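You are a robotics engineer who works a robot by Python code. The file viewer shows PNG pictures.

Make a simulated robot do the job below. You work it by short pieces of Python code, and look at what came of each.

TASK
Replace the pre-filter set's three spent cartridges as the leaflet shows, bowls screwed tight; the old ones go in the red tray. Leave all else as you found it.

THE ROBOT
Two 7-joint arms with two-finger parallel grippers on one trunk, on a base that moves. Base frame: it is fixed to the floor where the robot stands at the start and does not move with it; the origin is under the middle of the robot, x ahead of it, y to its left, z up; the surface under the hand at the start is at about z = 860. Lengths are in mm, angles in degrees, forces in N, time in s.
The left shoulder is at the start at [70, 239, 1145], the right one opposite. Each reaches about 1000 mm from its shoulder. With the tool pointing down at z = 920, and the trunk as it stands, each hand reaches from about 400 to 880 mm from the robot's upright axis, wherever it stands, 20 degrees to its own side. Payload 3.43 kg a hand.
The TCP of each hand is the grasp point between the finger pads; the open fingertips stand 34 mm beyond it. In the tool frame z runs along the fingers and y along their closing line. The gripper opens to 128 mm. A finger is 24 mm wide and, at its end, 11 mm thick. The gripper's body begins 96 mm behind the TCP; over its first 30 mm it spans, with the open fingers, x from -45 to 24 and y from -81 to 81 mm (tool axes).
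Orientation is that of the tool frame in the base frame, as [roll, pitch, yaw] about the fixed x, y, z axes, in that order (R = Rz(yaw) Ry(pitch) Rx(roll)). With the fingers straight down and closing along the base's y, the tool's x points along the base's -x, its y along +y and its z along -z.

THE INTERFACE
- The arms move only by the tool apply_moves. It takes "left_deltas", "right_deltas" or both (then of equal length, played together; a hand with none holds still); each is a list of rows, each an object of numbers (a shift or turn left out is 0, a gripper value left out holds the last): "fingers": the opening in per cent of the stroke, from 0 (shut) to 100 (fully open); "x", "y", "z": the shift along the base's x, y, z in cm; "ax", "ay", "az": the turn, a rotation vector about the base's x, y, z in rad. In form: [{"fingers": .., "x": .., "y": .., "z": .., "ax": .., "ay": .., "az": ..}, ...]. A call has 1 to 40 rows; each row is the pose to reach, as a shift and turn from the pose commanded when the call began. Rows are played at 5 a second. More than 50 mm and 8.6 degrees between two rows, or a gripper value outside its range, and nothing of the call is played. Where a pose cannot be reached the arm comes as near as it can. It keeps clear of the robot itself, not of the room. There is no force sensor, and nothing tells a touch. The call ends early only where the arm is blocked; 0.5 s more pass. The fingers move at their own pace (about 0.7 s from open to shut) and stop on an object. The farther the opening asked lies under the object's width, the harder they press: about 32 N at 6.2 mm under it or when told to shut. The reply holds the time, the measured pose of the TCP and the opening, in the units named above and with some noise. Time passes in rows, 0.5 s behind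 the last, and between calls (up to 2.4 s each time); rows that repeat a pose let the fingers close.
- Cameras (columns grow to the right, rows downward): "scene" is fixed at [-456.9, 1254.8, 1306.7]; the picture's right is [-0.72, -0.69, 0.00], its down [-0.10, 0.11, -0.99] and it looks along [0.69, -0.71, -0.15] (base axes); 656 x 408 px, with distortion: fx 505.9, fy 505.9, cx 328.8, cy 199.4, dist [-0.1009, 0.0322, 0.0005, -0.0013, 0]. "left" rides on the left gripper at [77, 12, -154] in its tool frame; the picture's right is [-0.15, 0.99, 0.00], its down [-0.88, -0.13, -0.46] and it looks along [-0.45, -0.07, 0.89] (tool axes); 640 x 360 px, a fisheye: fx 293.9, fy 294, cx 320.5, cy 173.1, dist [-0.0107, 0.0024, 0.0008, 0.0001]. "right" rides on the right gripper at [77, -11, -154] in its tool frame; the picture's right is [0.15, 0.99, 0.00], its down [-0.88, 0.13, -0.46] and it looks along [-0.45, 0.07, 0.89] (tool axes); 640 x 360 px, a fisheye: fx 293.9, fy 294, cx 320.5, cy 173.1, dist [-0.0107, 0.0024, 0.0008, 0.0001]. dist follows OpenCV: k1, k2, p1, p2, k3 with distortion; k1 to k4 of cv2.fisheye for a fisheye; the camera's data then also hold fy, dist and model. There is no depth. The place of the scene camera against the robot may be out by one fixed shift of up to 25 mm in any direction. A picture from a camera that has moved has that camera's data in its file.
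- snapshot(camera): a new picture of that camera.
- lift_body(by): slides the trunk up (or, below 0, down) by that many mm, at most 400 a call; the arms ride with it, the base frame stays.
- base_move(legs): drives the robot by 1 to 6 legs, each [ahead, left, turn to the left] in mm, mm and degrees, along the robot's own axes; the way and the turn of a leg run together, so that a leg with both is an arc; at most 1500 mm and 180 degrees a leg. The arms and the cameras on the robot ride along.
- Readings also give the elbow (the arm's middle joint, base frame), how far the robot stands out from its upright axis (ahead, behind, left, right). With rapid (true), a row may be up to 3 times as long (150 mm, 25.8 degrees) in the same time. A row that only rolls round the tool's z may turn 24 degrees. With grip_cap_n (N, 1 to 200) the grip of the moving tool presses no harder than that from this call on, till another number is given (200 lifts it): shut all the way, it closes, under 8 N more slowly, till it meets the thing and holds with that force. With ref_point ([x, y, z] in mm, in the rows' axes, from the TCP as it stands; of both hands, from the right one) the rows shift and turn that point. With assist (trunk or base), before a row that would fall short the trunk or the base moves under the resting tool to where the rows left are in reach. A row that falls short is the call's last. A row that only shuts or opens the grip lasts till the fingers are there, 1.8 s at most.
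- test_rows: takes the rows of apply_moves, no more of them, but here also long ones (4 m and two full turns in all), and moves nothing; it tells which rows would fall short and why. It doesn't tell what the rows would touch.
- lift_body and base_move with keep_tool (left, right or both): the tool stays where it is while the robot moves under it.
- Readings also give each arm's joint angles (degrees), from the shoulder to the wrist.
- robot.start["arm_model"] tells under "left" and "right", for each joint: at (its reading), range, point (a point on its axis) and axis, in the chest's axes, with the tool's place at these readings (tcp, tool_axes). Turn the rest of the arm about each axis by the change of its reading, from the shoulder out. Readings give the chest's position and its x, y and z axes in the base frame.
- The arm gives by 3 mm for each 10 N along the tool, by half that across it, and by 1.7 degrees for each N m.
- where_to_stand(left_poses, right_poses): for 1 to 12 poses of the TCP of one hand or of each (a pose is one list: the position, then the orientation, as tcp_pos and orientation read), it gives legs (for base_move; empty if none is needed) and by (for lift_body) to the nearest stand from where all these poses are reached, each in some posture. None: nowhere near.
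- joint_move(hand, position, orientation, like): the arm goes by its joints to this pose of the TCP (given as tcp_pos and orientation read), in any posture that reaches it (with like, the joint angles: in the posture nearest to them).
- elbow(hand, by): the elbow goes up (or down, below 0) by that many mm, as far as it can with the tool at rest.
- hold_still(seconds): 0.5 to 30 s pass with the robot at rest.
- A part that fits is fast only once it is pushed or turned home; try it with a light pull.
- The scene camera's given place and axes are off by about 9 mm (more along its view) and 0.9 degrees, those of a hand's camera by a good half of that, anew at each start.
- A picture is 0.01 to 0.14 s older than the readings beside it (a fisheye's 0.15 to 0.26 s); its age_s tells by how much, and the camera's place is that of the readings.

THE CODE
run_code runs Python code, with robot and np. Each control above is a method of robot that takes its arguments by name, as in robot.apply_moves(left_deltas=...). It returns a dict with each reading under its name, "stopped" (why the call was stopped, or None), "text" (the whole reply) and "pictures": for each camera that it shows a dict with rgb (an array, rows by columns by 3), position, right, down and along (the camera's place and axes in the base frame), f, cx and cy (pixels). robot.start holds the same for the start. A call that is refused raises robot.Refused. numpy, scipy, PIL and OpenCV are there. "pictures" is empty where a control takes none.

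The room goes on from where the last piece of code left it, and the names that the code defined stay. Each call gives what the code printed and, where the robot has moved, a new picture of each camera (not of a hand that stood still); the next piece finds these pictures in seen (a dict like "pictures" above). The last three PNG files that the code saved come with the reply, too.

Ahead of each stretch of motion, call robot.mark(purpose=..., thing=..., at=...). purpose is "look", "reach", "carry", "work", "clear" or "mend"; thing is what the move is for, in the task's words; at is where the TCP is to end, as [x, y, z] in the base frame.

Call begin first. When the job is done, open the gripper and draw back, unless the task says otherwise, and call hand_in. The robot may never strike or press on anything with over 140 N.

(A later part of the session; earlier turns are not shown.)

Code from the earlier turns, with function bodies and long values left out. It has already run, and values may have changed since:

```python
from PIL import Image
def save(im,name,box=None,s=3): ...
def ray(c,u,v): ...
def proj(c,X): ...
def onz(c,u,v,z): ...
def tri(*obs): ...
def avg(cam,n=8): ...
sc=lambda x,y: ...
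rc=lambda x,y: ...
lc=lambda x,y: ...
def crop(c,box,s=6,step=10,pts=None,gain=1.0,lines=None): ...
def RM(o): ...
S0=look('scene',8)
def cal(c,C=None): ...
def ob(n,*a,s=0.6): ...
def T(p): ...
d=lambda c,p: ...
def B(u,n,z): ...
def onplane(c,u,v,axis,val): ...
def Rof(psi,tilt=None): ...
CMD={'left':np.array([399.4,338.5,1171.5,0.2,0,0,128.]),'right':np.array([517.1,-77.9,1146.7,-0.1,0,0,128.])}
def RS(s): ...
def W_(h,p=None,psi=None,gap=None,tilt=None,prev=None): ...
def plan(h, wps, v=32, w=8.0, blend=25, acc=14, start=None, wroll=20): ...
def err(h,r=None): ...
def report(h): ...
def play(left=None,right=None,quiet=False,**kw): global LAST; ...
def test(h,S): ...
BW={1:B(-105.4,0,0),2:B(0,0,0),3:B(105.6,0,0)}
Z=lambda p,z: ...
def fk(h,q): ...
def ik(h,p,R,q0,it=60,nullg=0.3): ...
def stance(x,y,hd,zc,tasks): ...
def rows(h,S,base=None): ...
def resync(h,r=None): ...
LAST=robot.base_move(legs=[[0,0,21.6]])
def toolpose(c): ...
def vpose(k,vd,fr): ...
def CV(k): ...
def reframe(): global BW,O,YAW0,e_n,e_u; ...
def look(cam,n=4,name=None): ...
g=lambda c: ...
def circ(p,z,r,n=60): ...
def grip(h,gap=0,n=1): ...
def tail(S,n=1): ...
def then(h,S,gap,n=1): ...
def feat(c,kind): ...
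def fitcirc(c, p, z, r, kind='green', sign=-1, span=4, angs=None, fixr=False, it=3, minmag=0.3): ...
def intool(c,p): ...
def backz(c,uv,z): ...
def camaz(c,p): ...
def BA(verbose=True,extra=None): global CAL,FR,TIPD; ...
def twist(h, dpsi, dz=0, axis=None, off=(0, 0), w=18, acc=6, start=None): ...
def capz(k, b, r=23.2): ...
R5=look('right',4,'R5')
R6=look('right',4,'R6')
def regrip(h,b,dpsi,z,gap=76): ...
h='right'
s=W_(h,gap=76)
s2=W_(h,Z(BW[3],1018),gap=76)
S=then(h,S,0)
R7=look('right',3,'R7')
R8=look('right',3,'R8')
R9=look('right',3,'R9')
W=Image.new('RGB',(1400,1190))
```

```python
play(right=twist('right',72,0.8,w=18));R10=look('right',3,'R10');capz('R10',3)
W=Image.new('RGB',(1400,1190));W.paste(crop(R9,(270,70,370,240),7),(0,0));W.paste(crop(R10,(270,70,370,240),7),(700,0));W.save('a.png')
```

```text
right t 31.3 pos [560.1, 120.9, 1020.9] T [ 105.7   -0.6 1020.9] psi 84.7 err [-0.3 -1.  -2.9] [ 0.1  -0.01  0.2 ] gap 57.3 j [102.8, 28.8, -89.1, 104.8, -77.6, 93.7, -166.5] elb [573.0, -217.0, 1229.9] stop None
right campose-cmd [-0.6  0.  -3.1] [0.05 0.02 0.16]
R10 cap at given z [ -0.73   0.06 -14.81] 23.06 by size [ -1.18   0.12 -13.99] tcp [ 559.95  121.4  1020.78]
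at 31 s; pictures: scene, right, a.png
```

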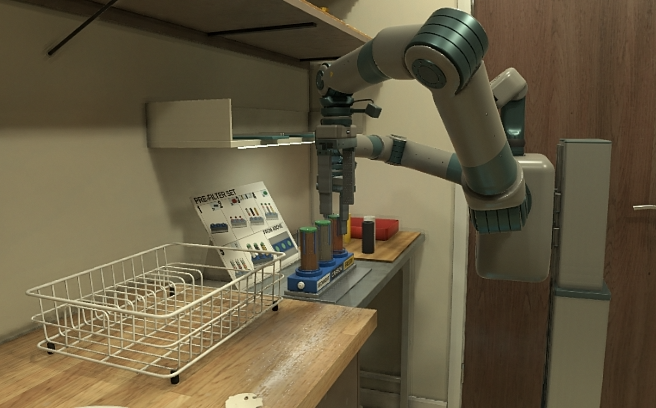

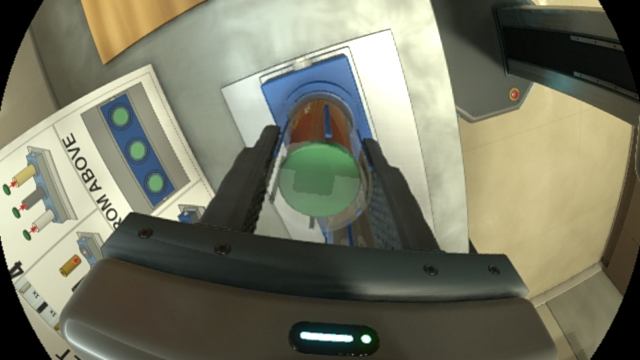

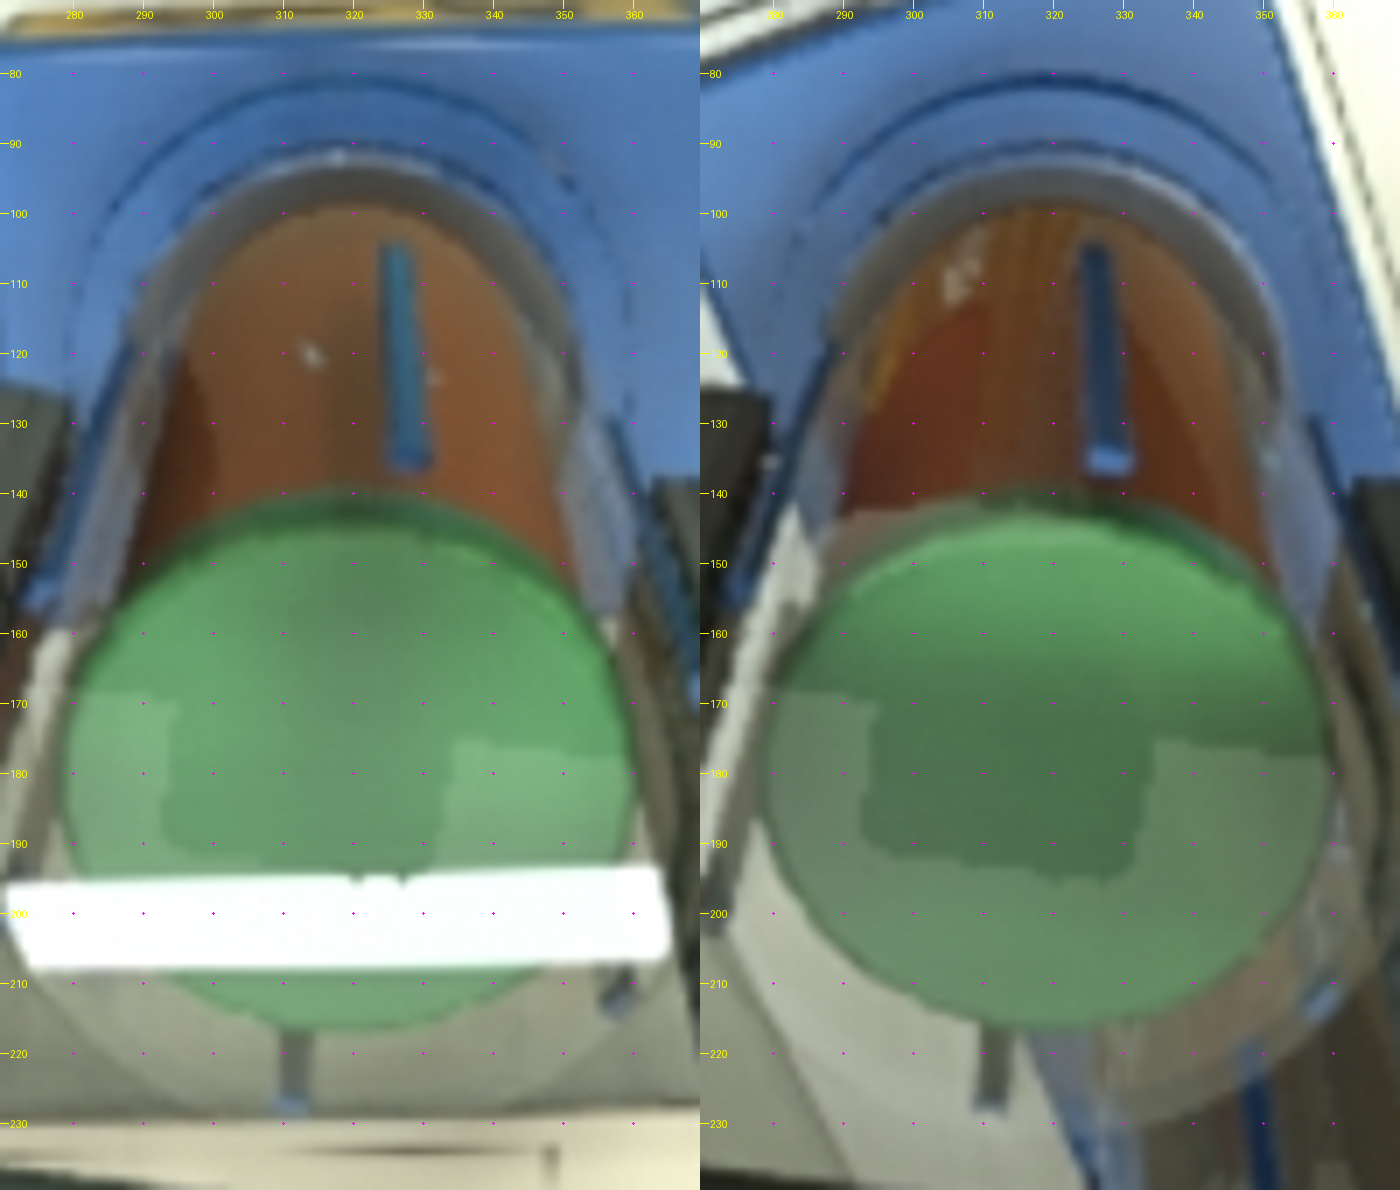

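```python
s=W_(h,gap=76);s2=W_(h,Z(BW[3],1020),gap=76)
S=np.concatenate([[s],twist(h,-240,0,w=23.5,acc=7.5,start=s2)]);S=then(h,S,0)
play(right=S);R11=look('right',3,'R11');capz('R11',3)
play(right=twist('right',115,4.2,w=18));R12=look('right',3,'R12');capz('R12',3)
W=Image.new('RGB',(1400,1190));W.paste(crop(R11,(270,70,370,240),7),(0,0));W.paste(crop(R12,(270,70,370,240),7),(700,0));W.save('a.png')
```

```text
right t 35.9 pos [560.2, 121.4, 1021.3] T [ 105.3   -0.4 1021.3] psi -155.3 err [-0.2 -0.5  1.3] [ 0.13 -0.05 -0.1 ] gap 57.6 j [120.1, 25.6, -113.6, 104.8, -65.7, 74.7, 67.5] elb [540.0, -212.3, 1334.1] stop None
right campose-cmd [-1.2  1.1  1.5] [ 0.13  0.02 -0.06]
R11 cap at given z [  0.02  -0.08 -14.19] 23.27 by size [  0.28  -0.12 -14.66] tcp [ 559.72  122.18 1021.41]
right t 38.4 pos [561.0, 120.9, 1022.5] T [ 106.1    0.2 1022.5] psi -40.3 err [ 0.6 -1.  -1.7] [-0.   0.   0.3] gap 57.6 j [110.4, 28.1, -99.9, 104.8, -72.8, 85.5, -43.6] elb [564.1, -217.4, 1278.6] stop None
right campose-cmd [ 0.   0.3 -2.7] [-0.03  0.05  0.19]
R12 cap at given z [  0.05   0.15 -13.61] 23.16 by size [ -0.09   0.17 -13.35] tcp [ 560.72  121.55 1021.99]
at 38 s; pictures: scene, right, a.png
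```

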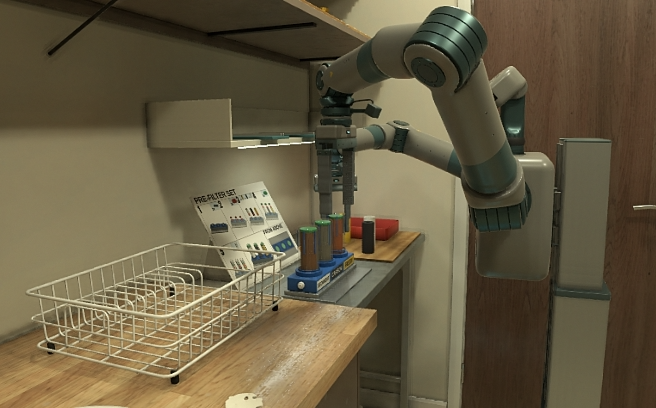

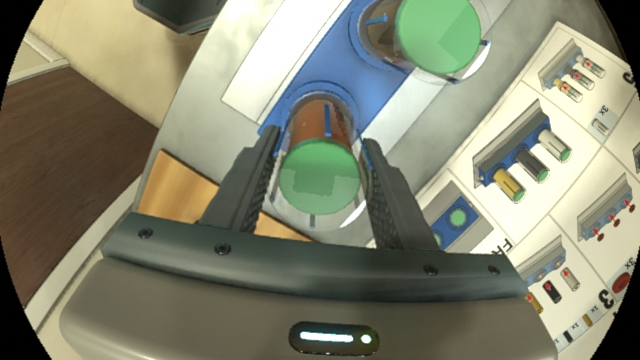

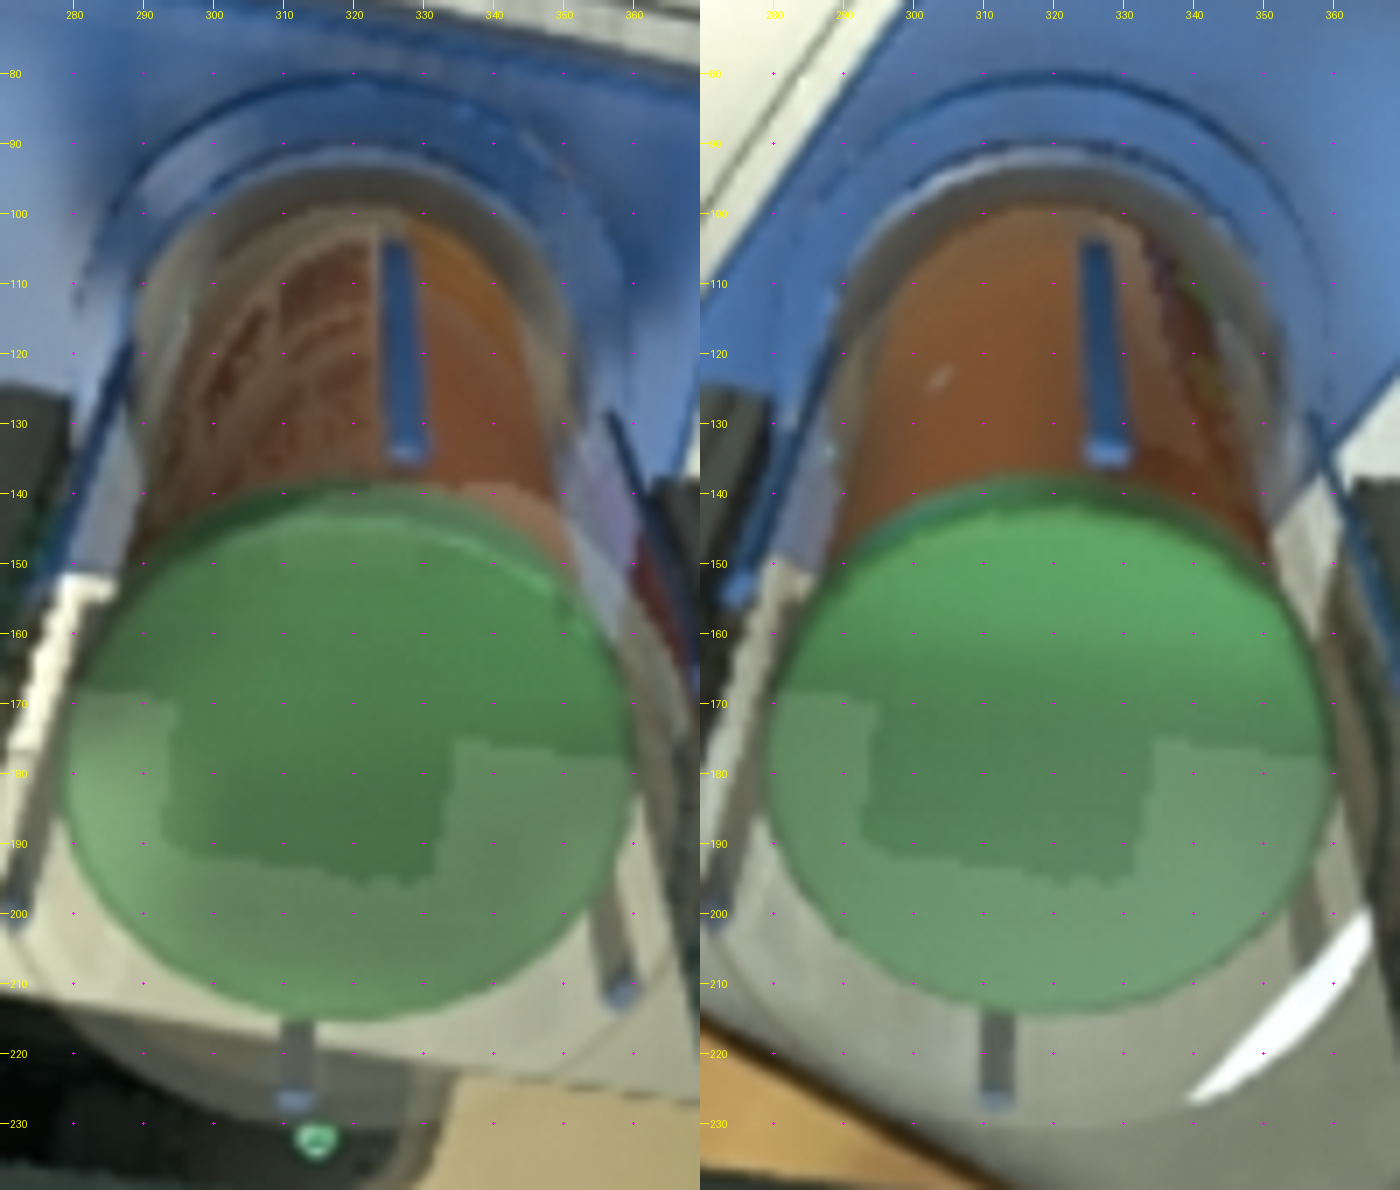

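```python
play(right=twist('right',125,1.5,w=18));R13=look('right',3,'R13');capz('R13',3)
W=Image.new('RGB',(1400,1190));W.paste(crop(R12,(270,70,370,240),7),(0,0));W.paste(crop(R13,(270,70,370,240),7),(700,0));W.save('a.png')
```

```text
right t 41.0 pos [561.0, 121.6, 1023.5] T [ 105.4    0.5 1023.5] psi 84.7 err [ 0.6 -0.3 -2.2] [-0.01 -0.1   0.2 ] gap 57.6 j [103.0, 28.6, -89.1, 104.6, -77.4, 93.9, -166.5] elb [571.5, -218.4, 1230.0] stop None
right campose-cmd [-0.5  0.5 -3.2] [-0.19 -0.01  0.09]
R13 cap at given z [ -0.11   0.04 -12.58] 23.04 by size [ -0.64   0.11 -11.59] tcp [ 560.43  121.99 1023.02]
at 41 s; pictures: scene, right, a.png
```

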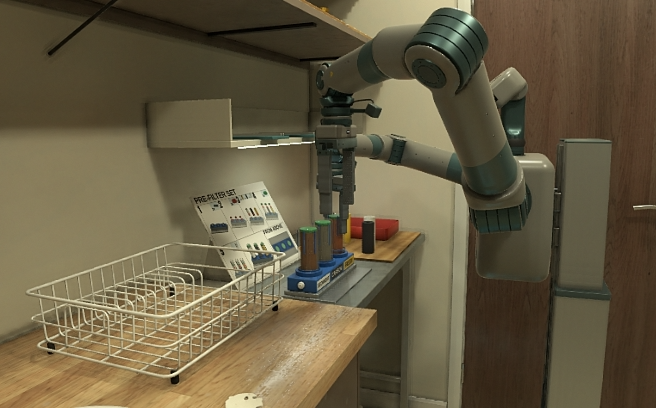

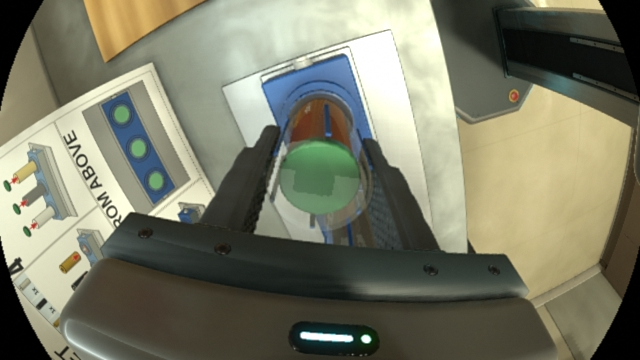

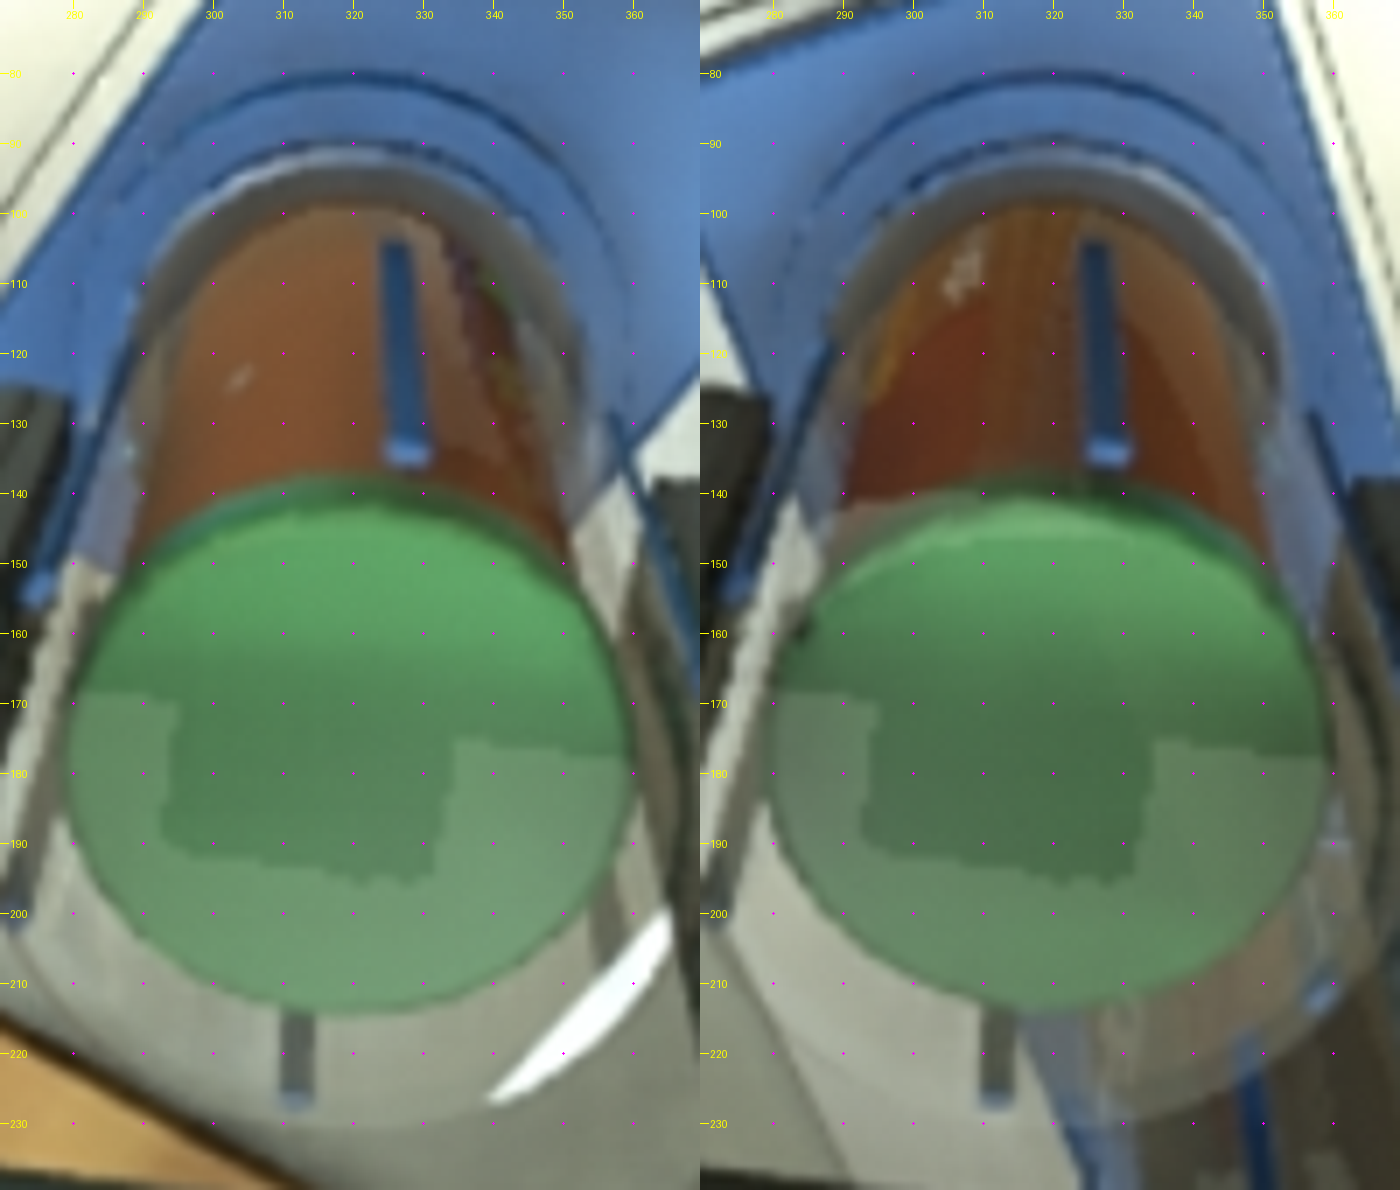

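```python
s=W_(h,gap=76);s2=W_(h,Z(BW[3],1022),gap=76)
S=np.concatenate([[s],twist(h,-300,0,w=23.5,acc=7.5,start=s2)]);S=then(h,S,0)
play(right=S);R14=look('right',3,'R14');capz('R14',3)
play(right=twist('right',150,4.8,w=20));R15=look('right',3,'R15');capz('R15',3)
W=Image.new('RGB',(1400,1190));W.paste(crop(R14,(270,70,370,240),7),(0,0));W.paste(crop(R15,(270,70,370,240),7),(700,0));W.save('a.png')
```

```text
right t 46.0 pos [561.4, 121.2, 1023.4] T [ 105.9    0.7 1023.4] psi -215.3 err [ 1.  -0.7  1.4] [-0.  0.  0.] gap 57.6 j [125.8, 22.9, -121.8, 104.6, -60.4, 68.6, 123.8] elb [521.1, -200.1, 1367.7] stop None
right campose-cmd [ 1.1 -0.6 -0.2] [-0.04 -0.11 -0.08]
R14 cap at given z [ -0.3   -0.06 -12.98] 23.13 by size [ -0.53  -0.03 -12.55] tcp [ 561.43  121.26 1022.62]
right t 48.7 pos [560.8, 122.2, 1025.5] T [ 104.8    0.5 1025.5] psi -65.3 err [ 0.4  0.3 -1.3] [-0.   0.  -0.1] gap 57.6 j [112.0, 27.9, -101.7, 104.7, -71.7, 84.1, -18.9] elb [560.0, -220.2, 1288.3] stop None
right campose-cmd [-0.8  1.5 -3.2] [ 0.14 -0.02 -0.07]
R15 cap at given z [ -0.57   0.16 -11.07] 23.08 by size [ -0.97   0.21 -10.34] tcp [ 560.18  122.78 1024.53]
at 49 s; pictures: scene, right, a.png
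```

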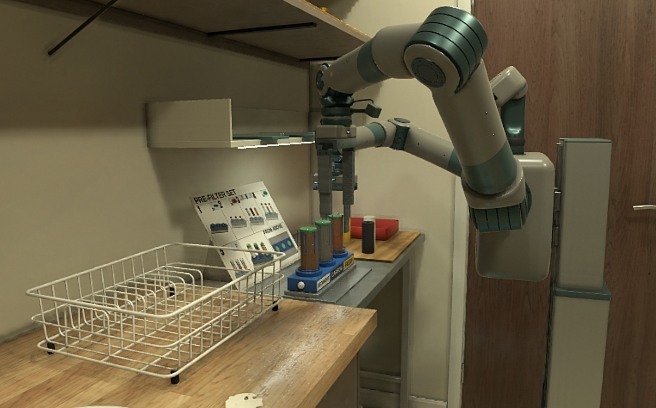

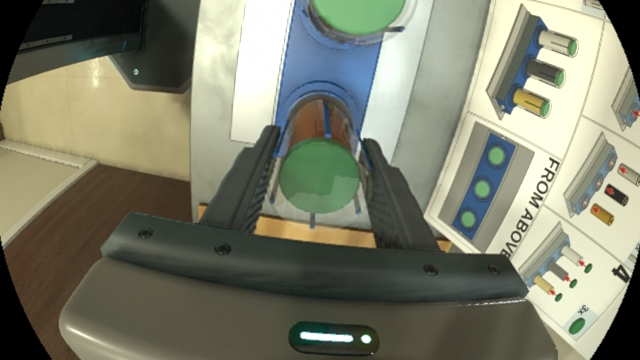

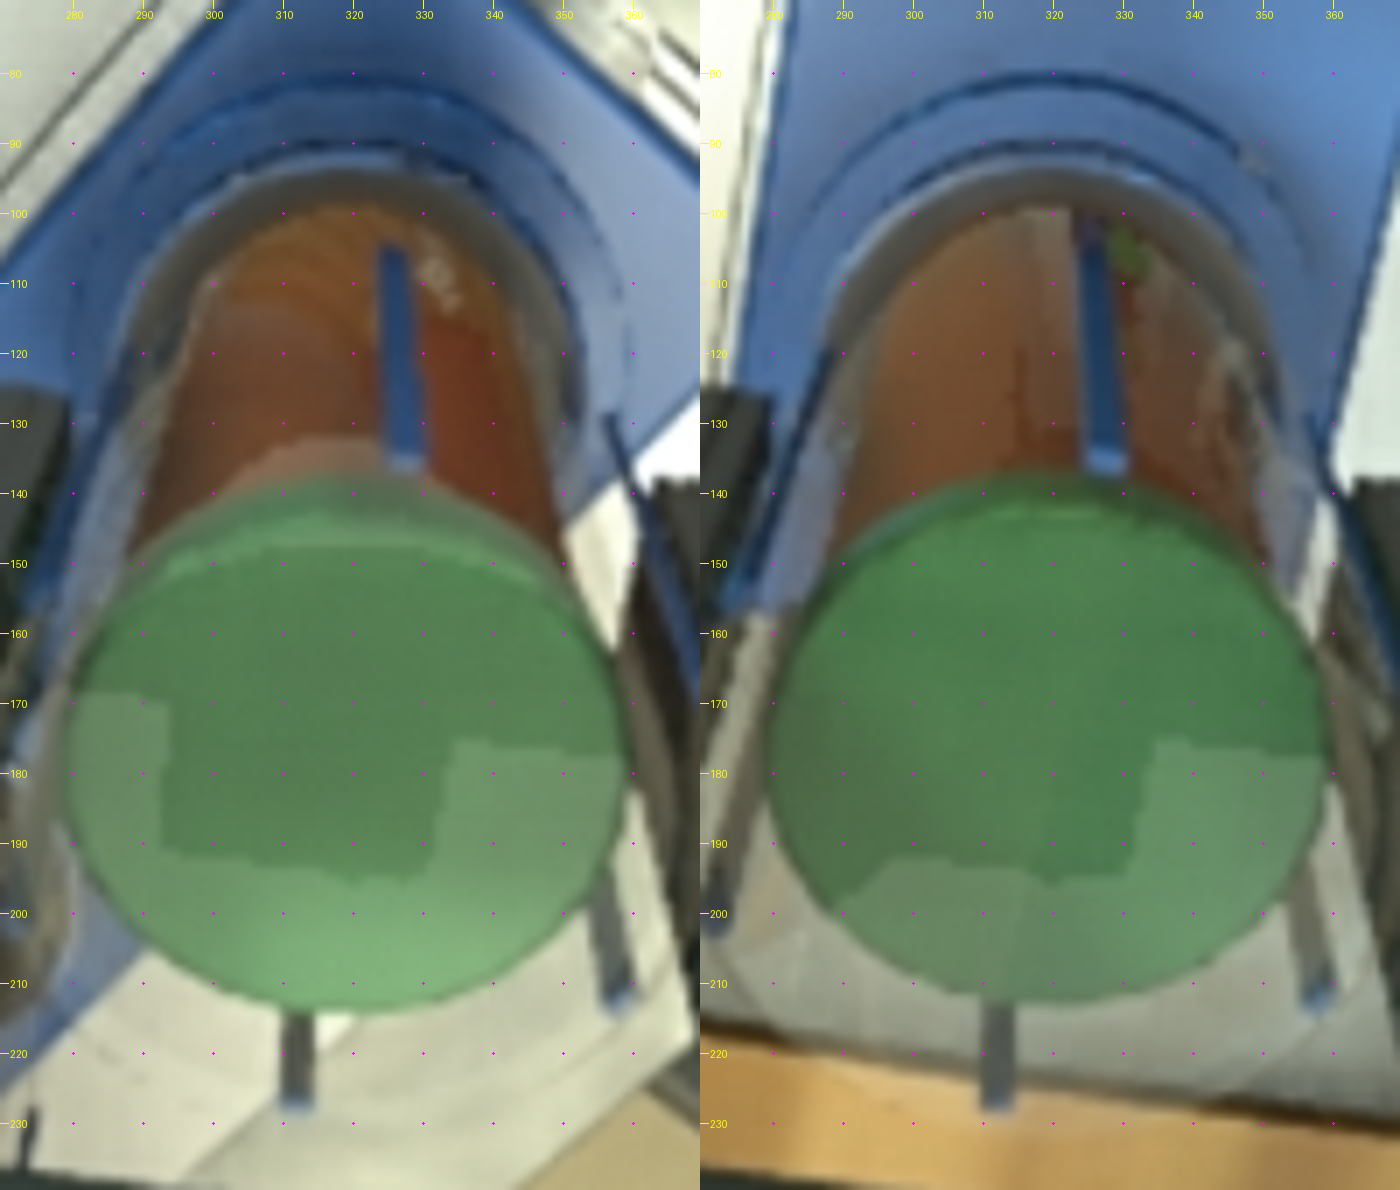

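```python
play(right=twist('right',85,1.5,w=20));R16=look('right',3,'R16');capz('R16',3)
W=Image.new('RGB',(1400,1190));W.paste(crop(R15,(270,70,370,240),7),(0,0));W.paste(crop(R16,(270,70,370,240),7),(700,0));W.save('a.png')
```

```text
right t 50.8 pos [561.0, 120.2, 1028.1] T [ 106.7   -0.1 1028.1] psi 19.7 err [ 0.6 -1.7 -0.2] [-0.19 -0.07 -0.2 ] gap 57.6 j [106.0, 28.5, -93.0, 104.4, -75.5, 91.2, -101.9] elb [569.7, -220.7, 1252.0] stop None
right campose-cmd [-1.6 -1.5 -1.4] [-0.22  0.02 -0.33]
R16 cap at given z [ 0.68  0.16 -8.08] 23.29 by size [ 1.    0.11 -8.69] tcp [ 559.92  120.27 1027.52]
at 51 s; pictures: scene, right, a.png
```

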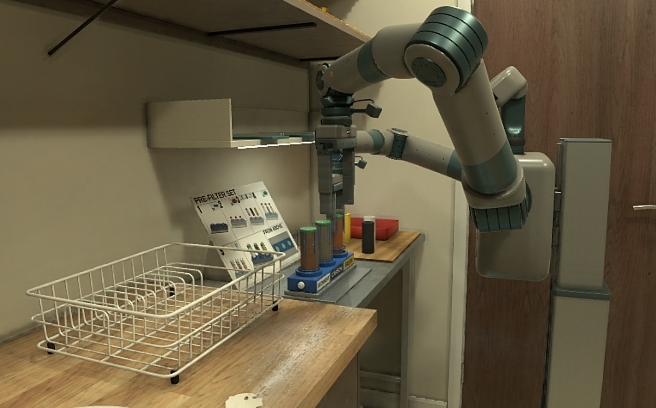

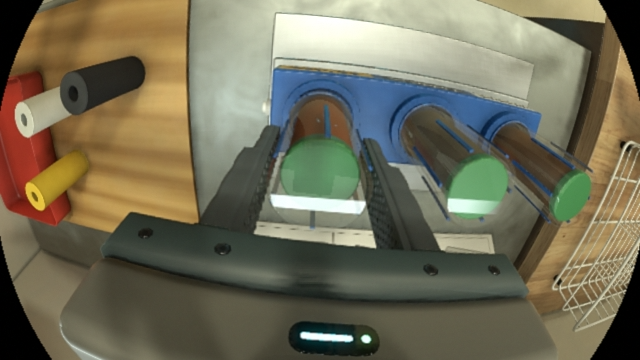

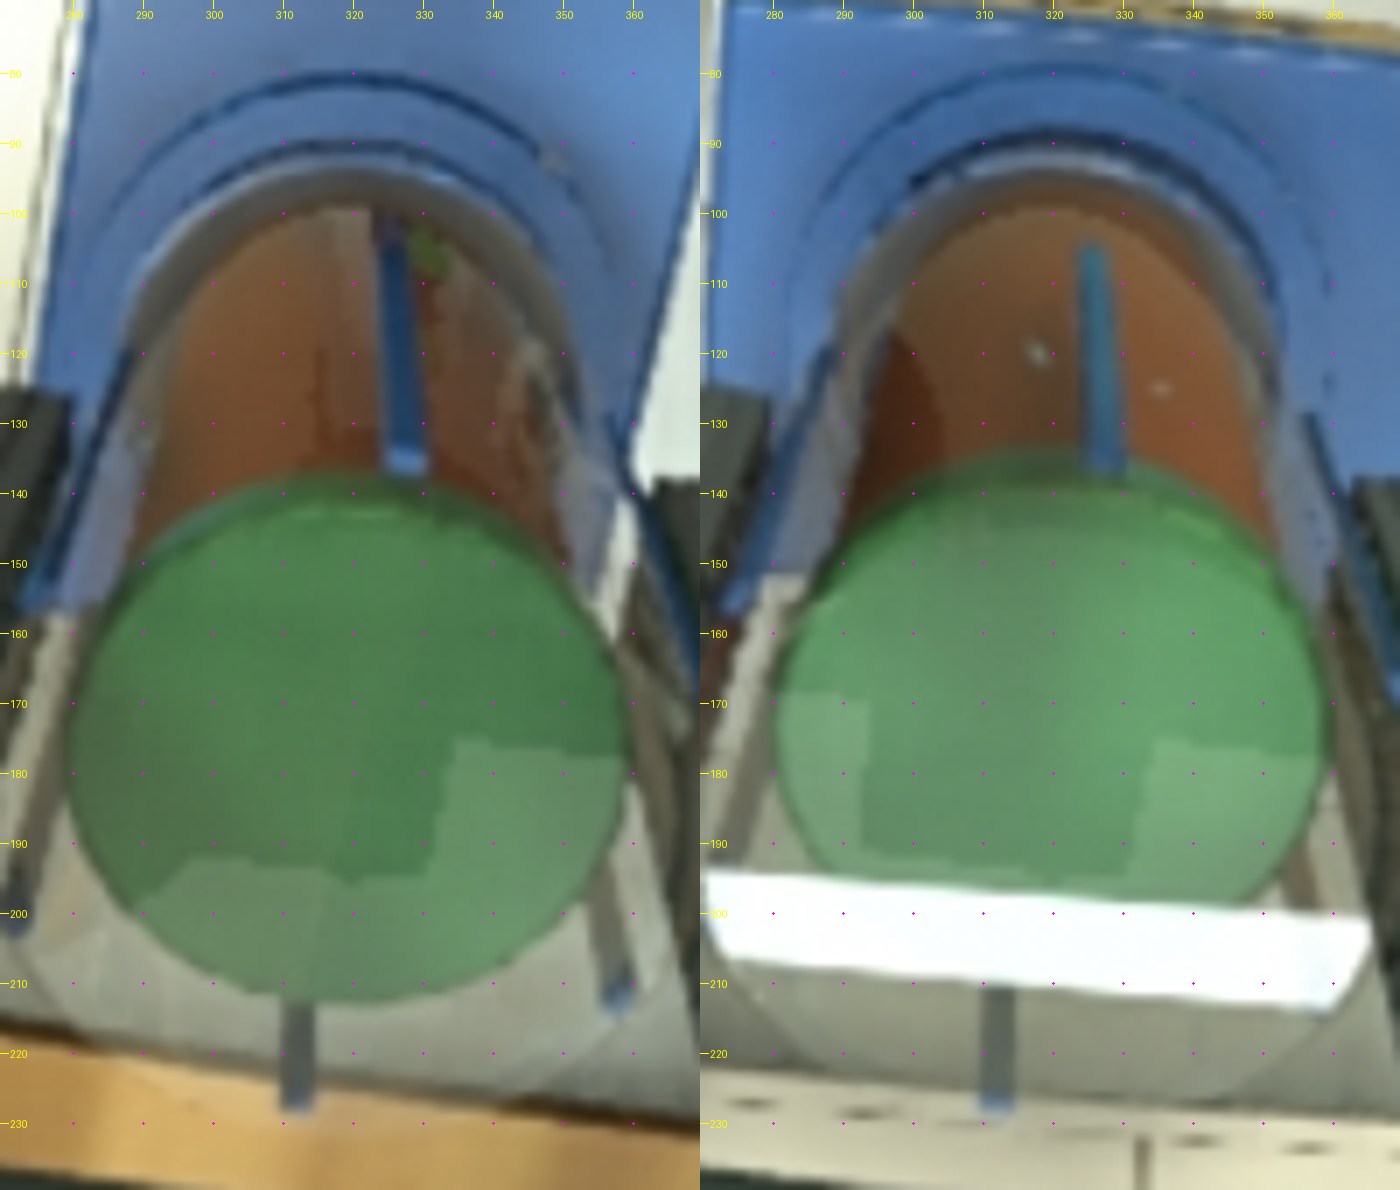

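```python
PK={3:B(215,-5,0),2:B(215,-105,0),1:B(318,-106,0)}
robot.mark(purpose='carry',thing='bowl of the resin stage',at=Z(PK[3],963).tolist())
S=plan(h,[dict(p=Z(BW[3],1172),v=30),dict(p=Z(PK[3],1172),v=36),dict(p=Z(PK[3],985),psi=21.8,v=36)],v=36,blend=18)
test(h,S);play(right=tail(S));R17=look('right',4,'R17');S3=look('scene',6)
crop(R17,(255,50,385,240),7,pts=proj(CV('R17'),circ(R17['tcp'],R17['tcp'][2]-104,28.5,24))).save('a.png');crop(S3,(290,180,400,300),9,gain=1.2).save('b.png')
```

```text
every row is in reach
right t 55.3 pos [599.2, 18.1, 986.4] T [215.7  -2.6 986.4] psi 21.8 err [2.5 0.3 1.4] [-0.35  0.07 -0.2 ] gap 57.6 j [104.1, 42.4, -96.7, 110.1, -79.3, 89.4, -112.7] elb [559.4, -319.4, 1224.8] stop None
right campose-cmd [ 2.6 -0.7  1. ] [-0.31  0.15 -0.16]
at 55 s; pictures: scene, right, a.png, b.png
```

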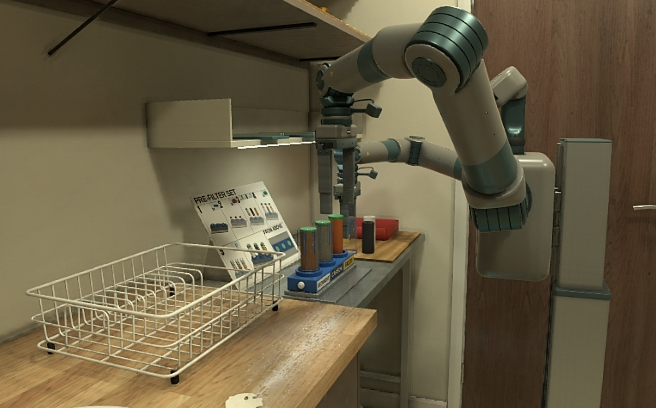

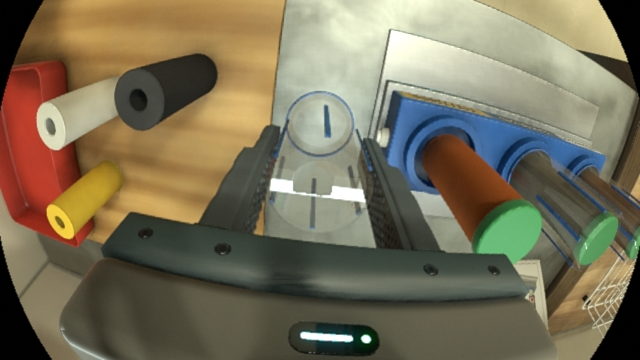

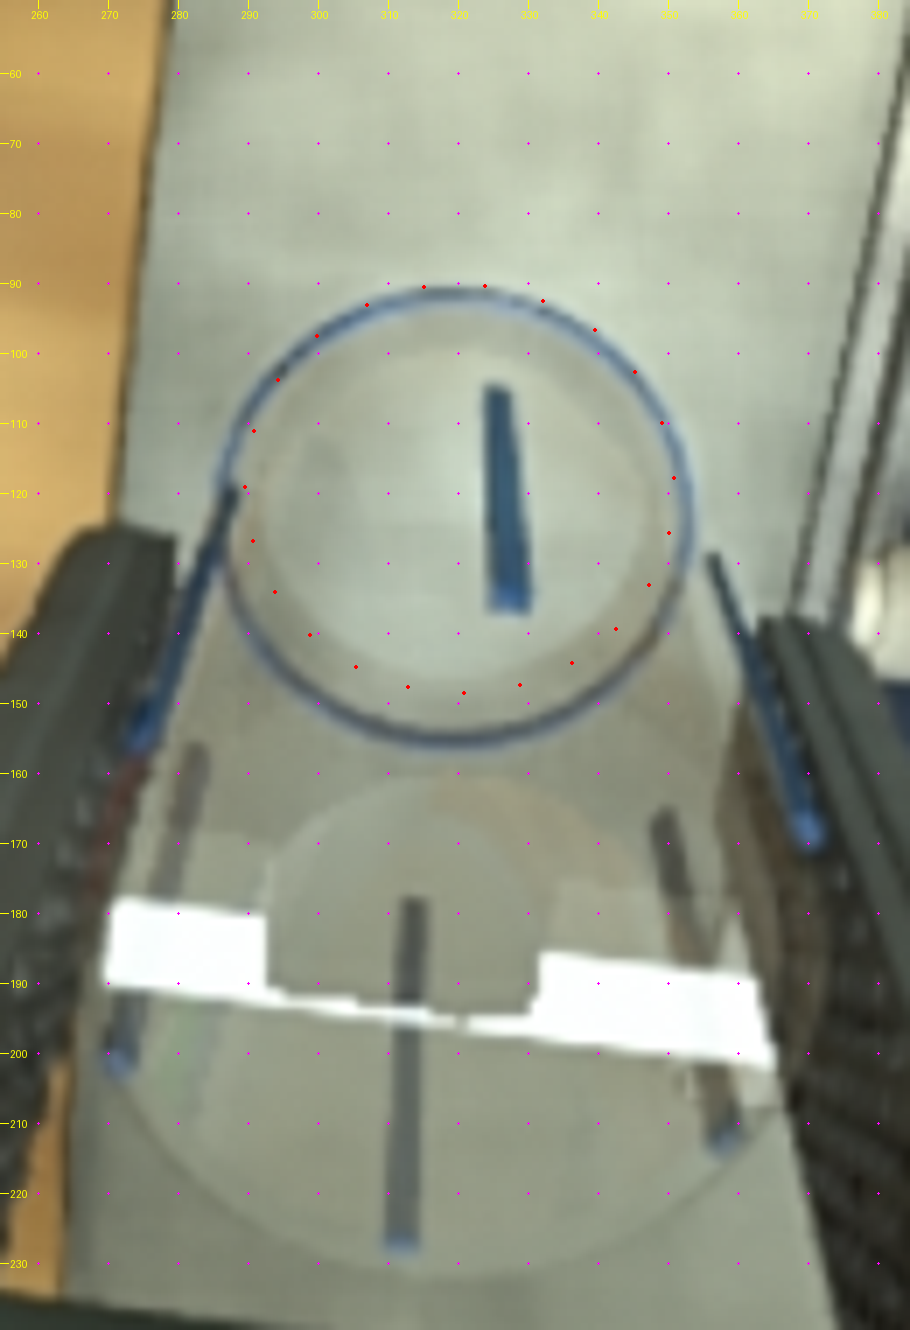

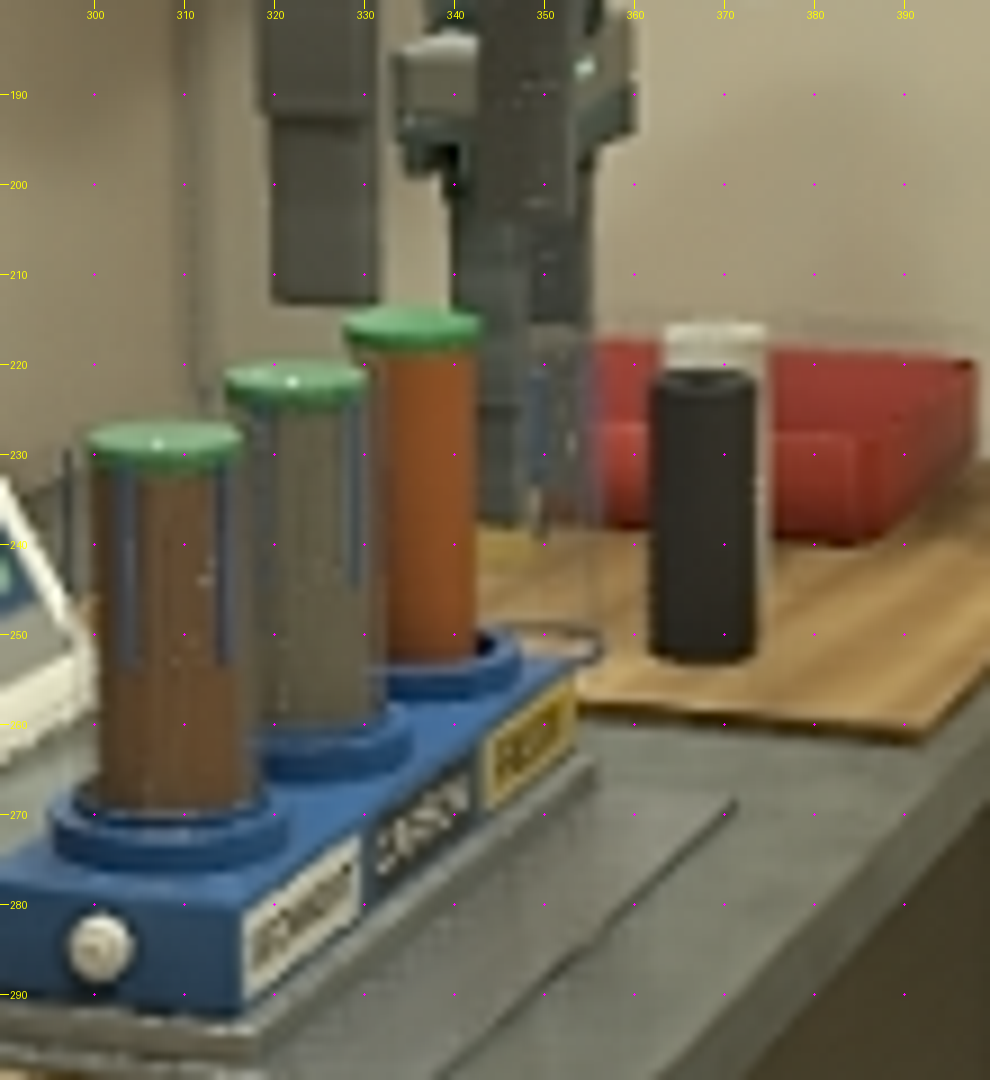

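```python
s0=cal(S0);c=CV('R17')
for z in(870,875,880,885,890,895,900,1003,1006): print(z,proj(s0,Z(c['tcp'],z)))
print('tips',proj(s0,c['tcp']+c['R']@[0,34,37]))
for dz in(90,95,100,104):
    p,r,e,E=fitcirc(c,c['tcp'],c['tcp'][2]-dz,30,'gray',sign=1,span=3);print(dz,intool(c,p),round(r,2),round(e,2))
crop(R17,(275,80,365,170),12,gain=0.6,pts=np.concatenate([proj(c,circ(c['tcp']+c['R']@[-.5,0,0],c['tcp'][2]-104,r,30)) for r in(24.5,28.5)])).save('a.png')
S3=look('scene',16);crop(S3,(330,205,370,270),18,gain=1.2).save('b.png')
```

```text
870 [347.95 258.92]
875 [347.95 257.46]
880 [347.94 256.  ]
885 [347.94 254.54]
890 [347.93 253.08]
895 [347.93 251.62]
900 [347.92 250.15]
1003 [347.8  219.66]
1006 [347.8  218.76]
tips [344.46 237.83]
90 [-0.45 -0.33 90.  ] 30.72 0.1
95 [-2.04 -0.13 94.99] 31.34 0.11
100 [-3.63  0.07 99.99] 31.96 0.11
104 [ -4.92   0.25 103.98] 32.44 0.13
at 55 s; pictures: a.png, b.png
```

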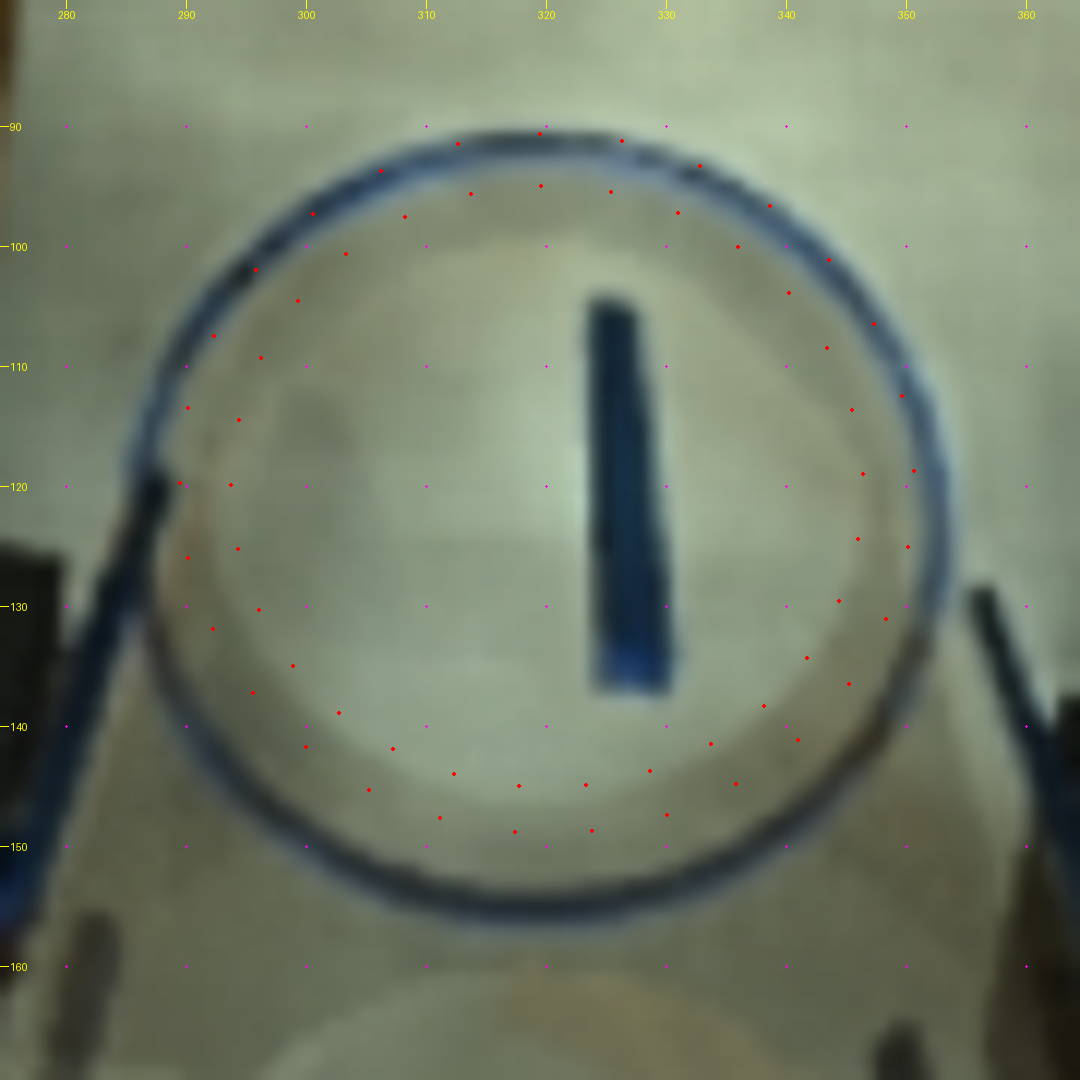

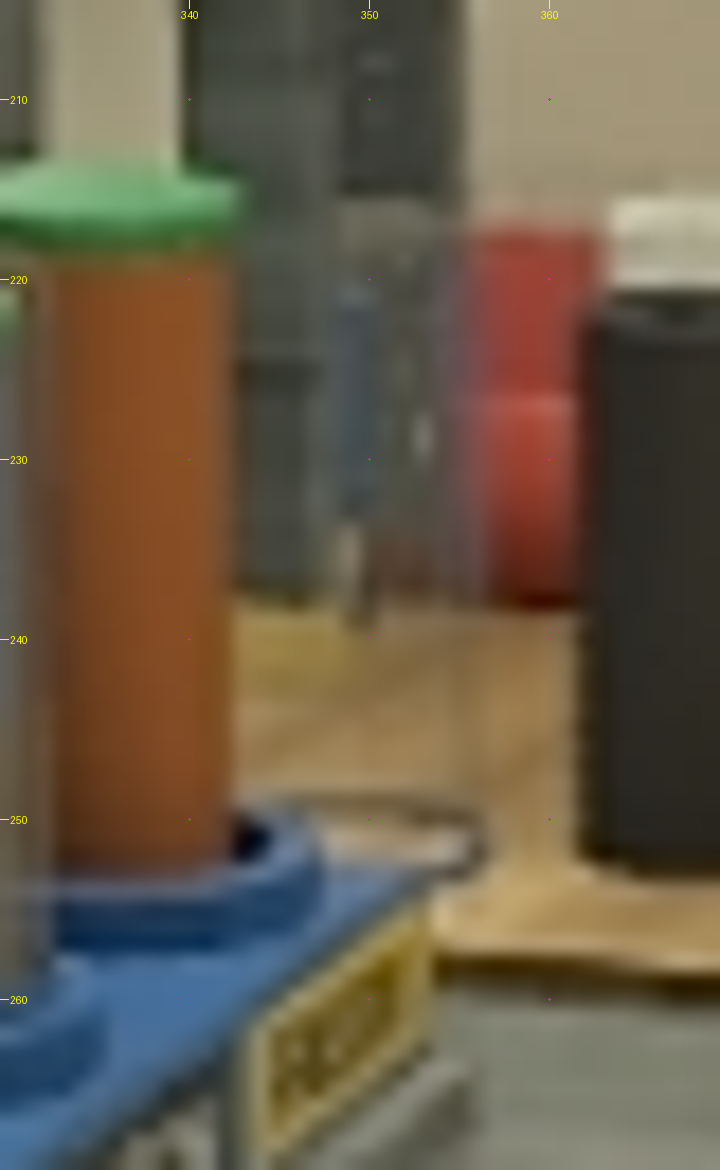

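```python
play(right=tail(plan(h,[dict(p=Z(PK[3],956.5))],v=12,acc=6)));R18=look('right',4,'R18')
c=CV('R18');p,r,e,E=fitcirc(c,c['tcp'],c['tcp'][2]-90,30.7,'gray',sign=1,span=3);print(intool(c,p),r,p,T(p))
W=Image.new('RGB',(1400,1190));W.paste(crop(R17,(270,70,370,240),7),(0,0));W.paste(crop(R18,(270,70,370,240),7),(700,0));W.save('a.png')
```

```text
right t 56.6 pos [598.7, 16.6, 960.0] T [216.9  -3.6 960. ] psi 21.8 err [ 2.  -1.2  3.5] [-0.19 -0.07 -0.2 ] gap 57.6 j [101.6, 42.6, -97.4, 111.1, -82.1, 87.5, -112.0] elb [558.4, -316.8, 1207.8] stop None
right campose-cmd [ 1.1 -0.4  3.1] [-0.13 -0.07 -0.16]
[-0.47 -0.31 90.  ] 30.775242765943567 [598.92  16.67 869.8 ] [216.9  -3.4 869.8]
at 57 s; pictures: scene, right, a.png
```

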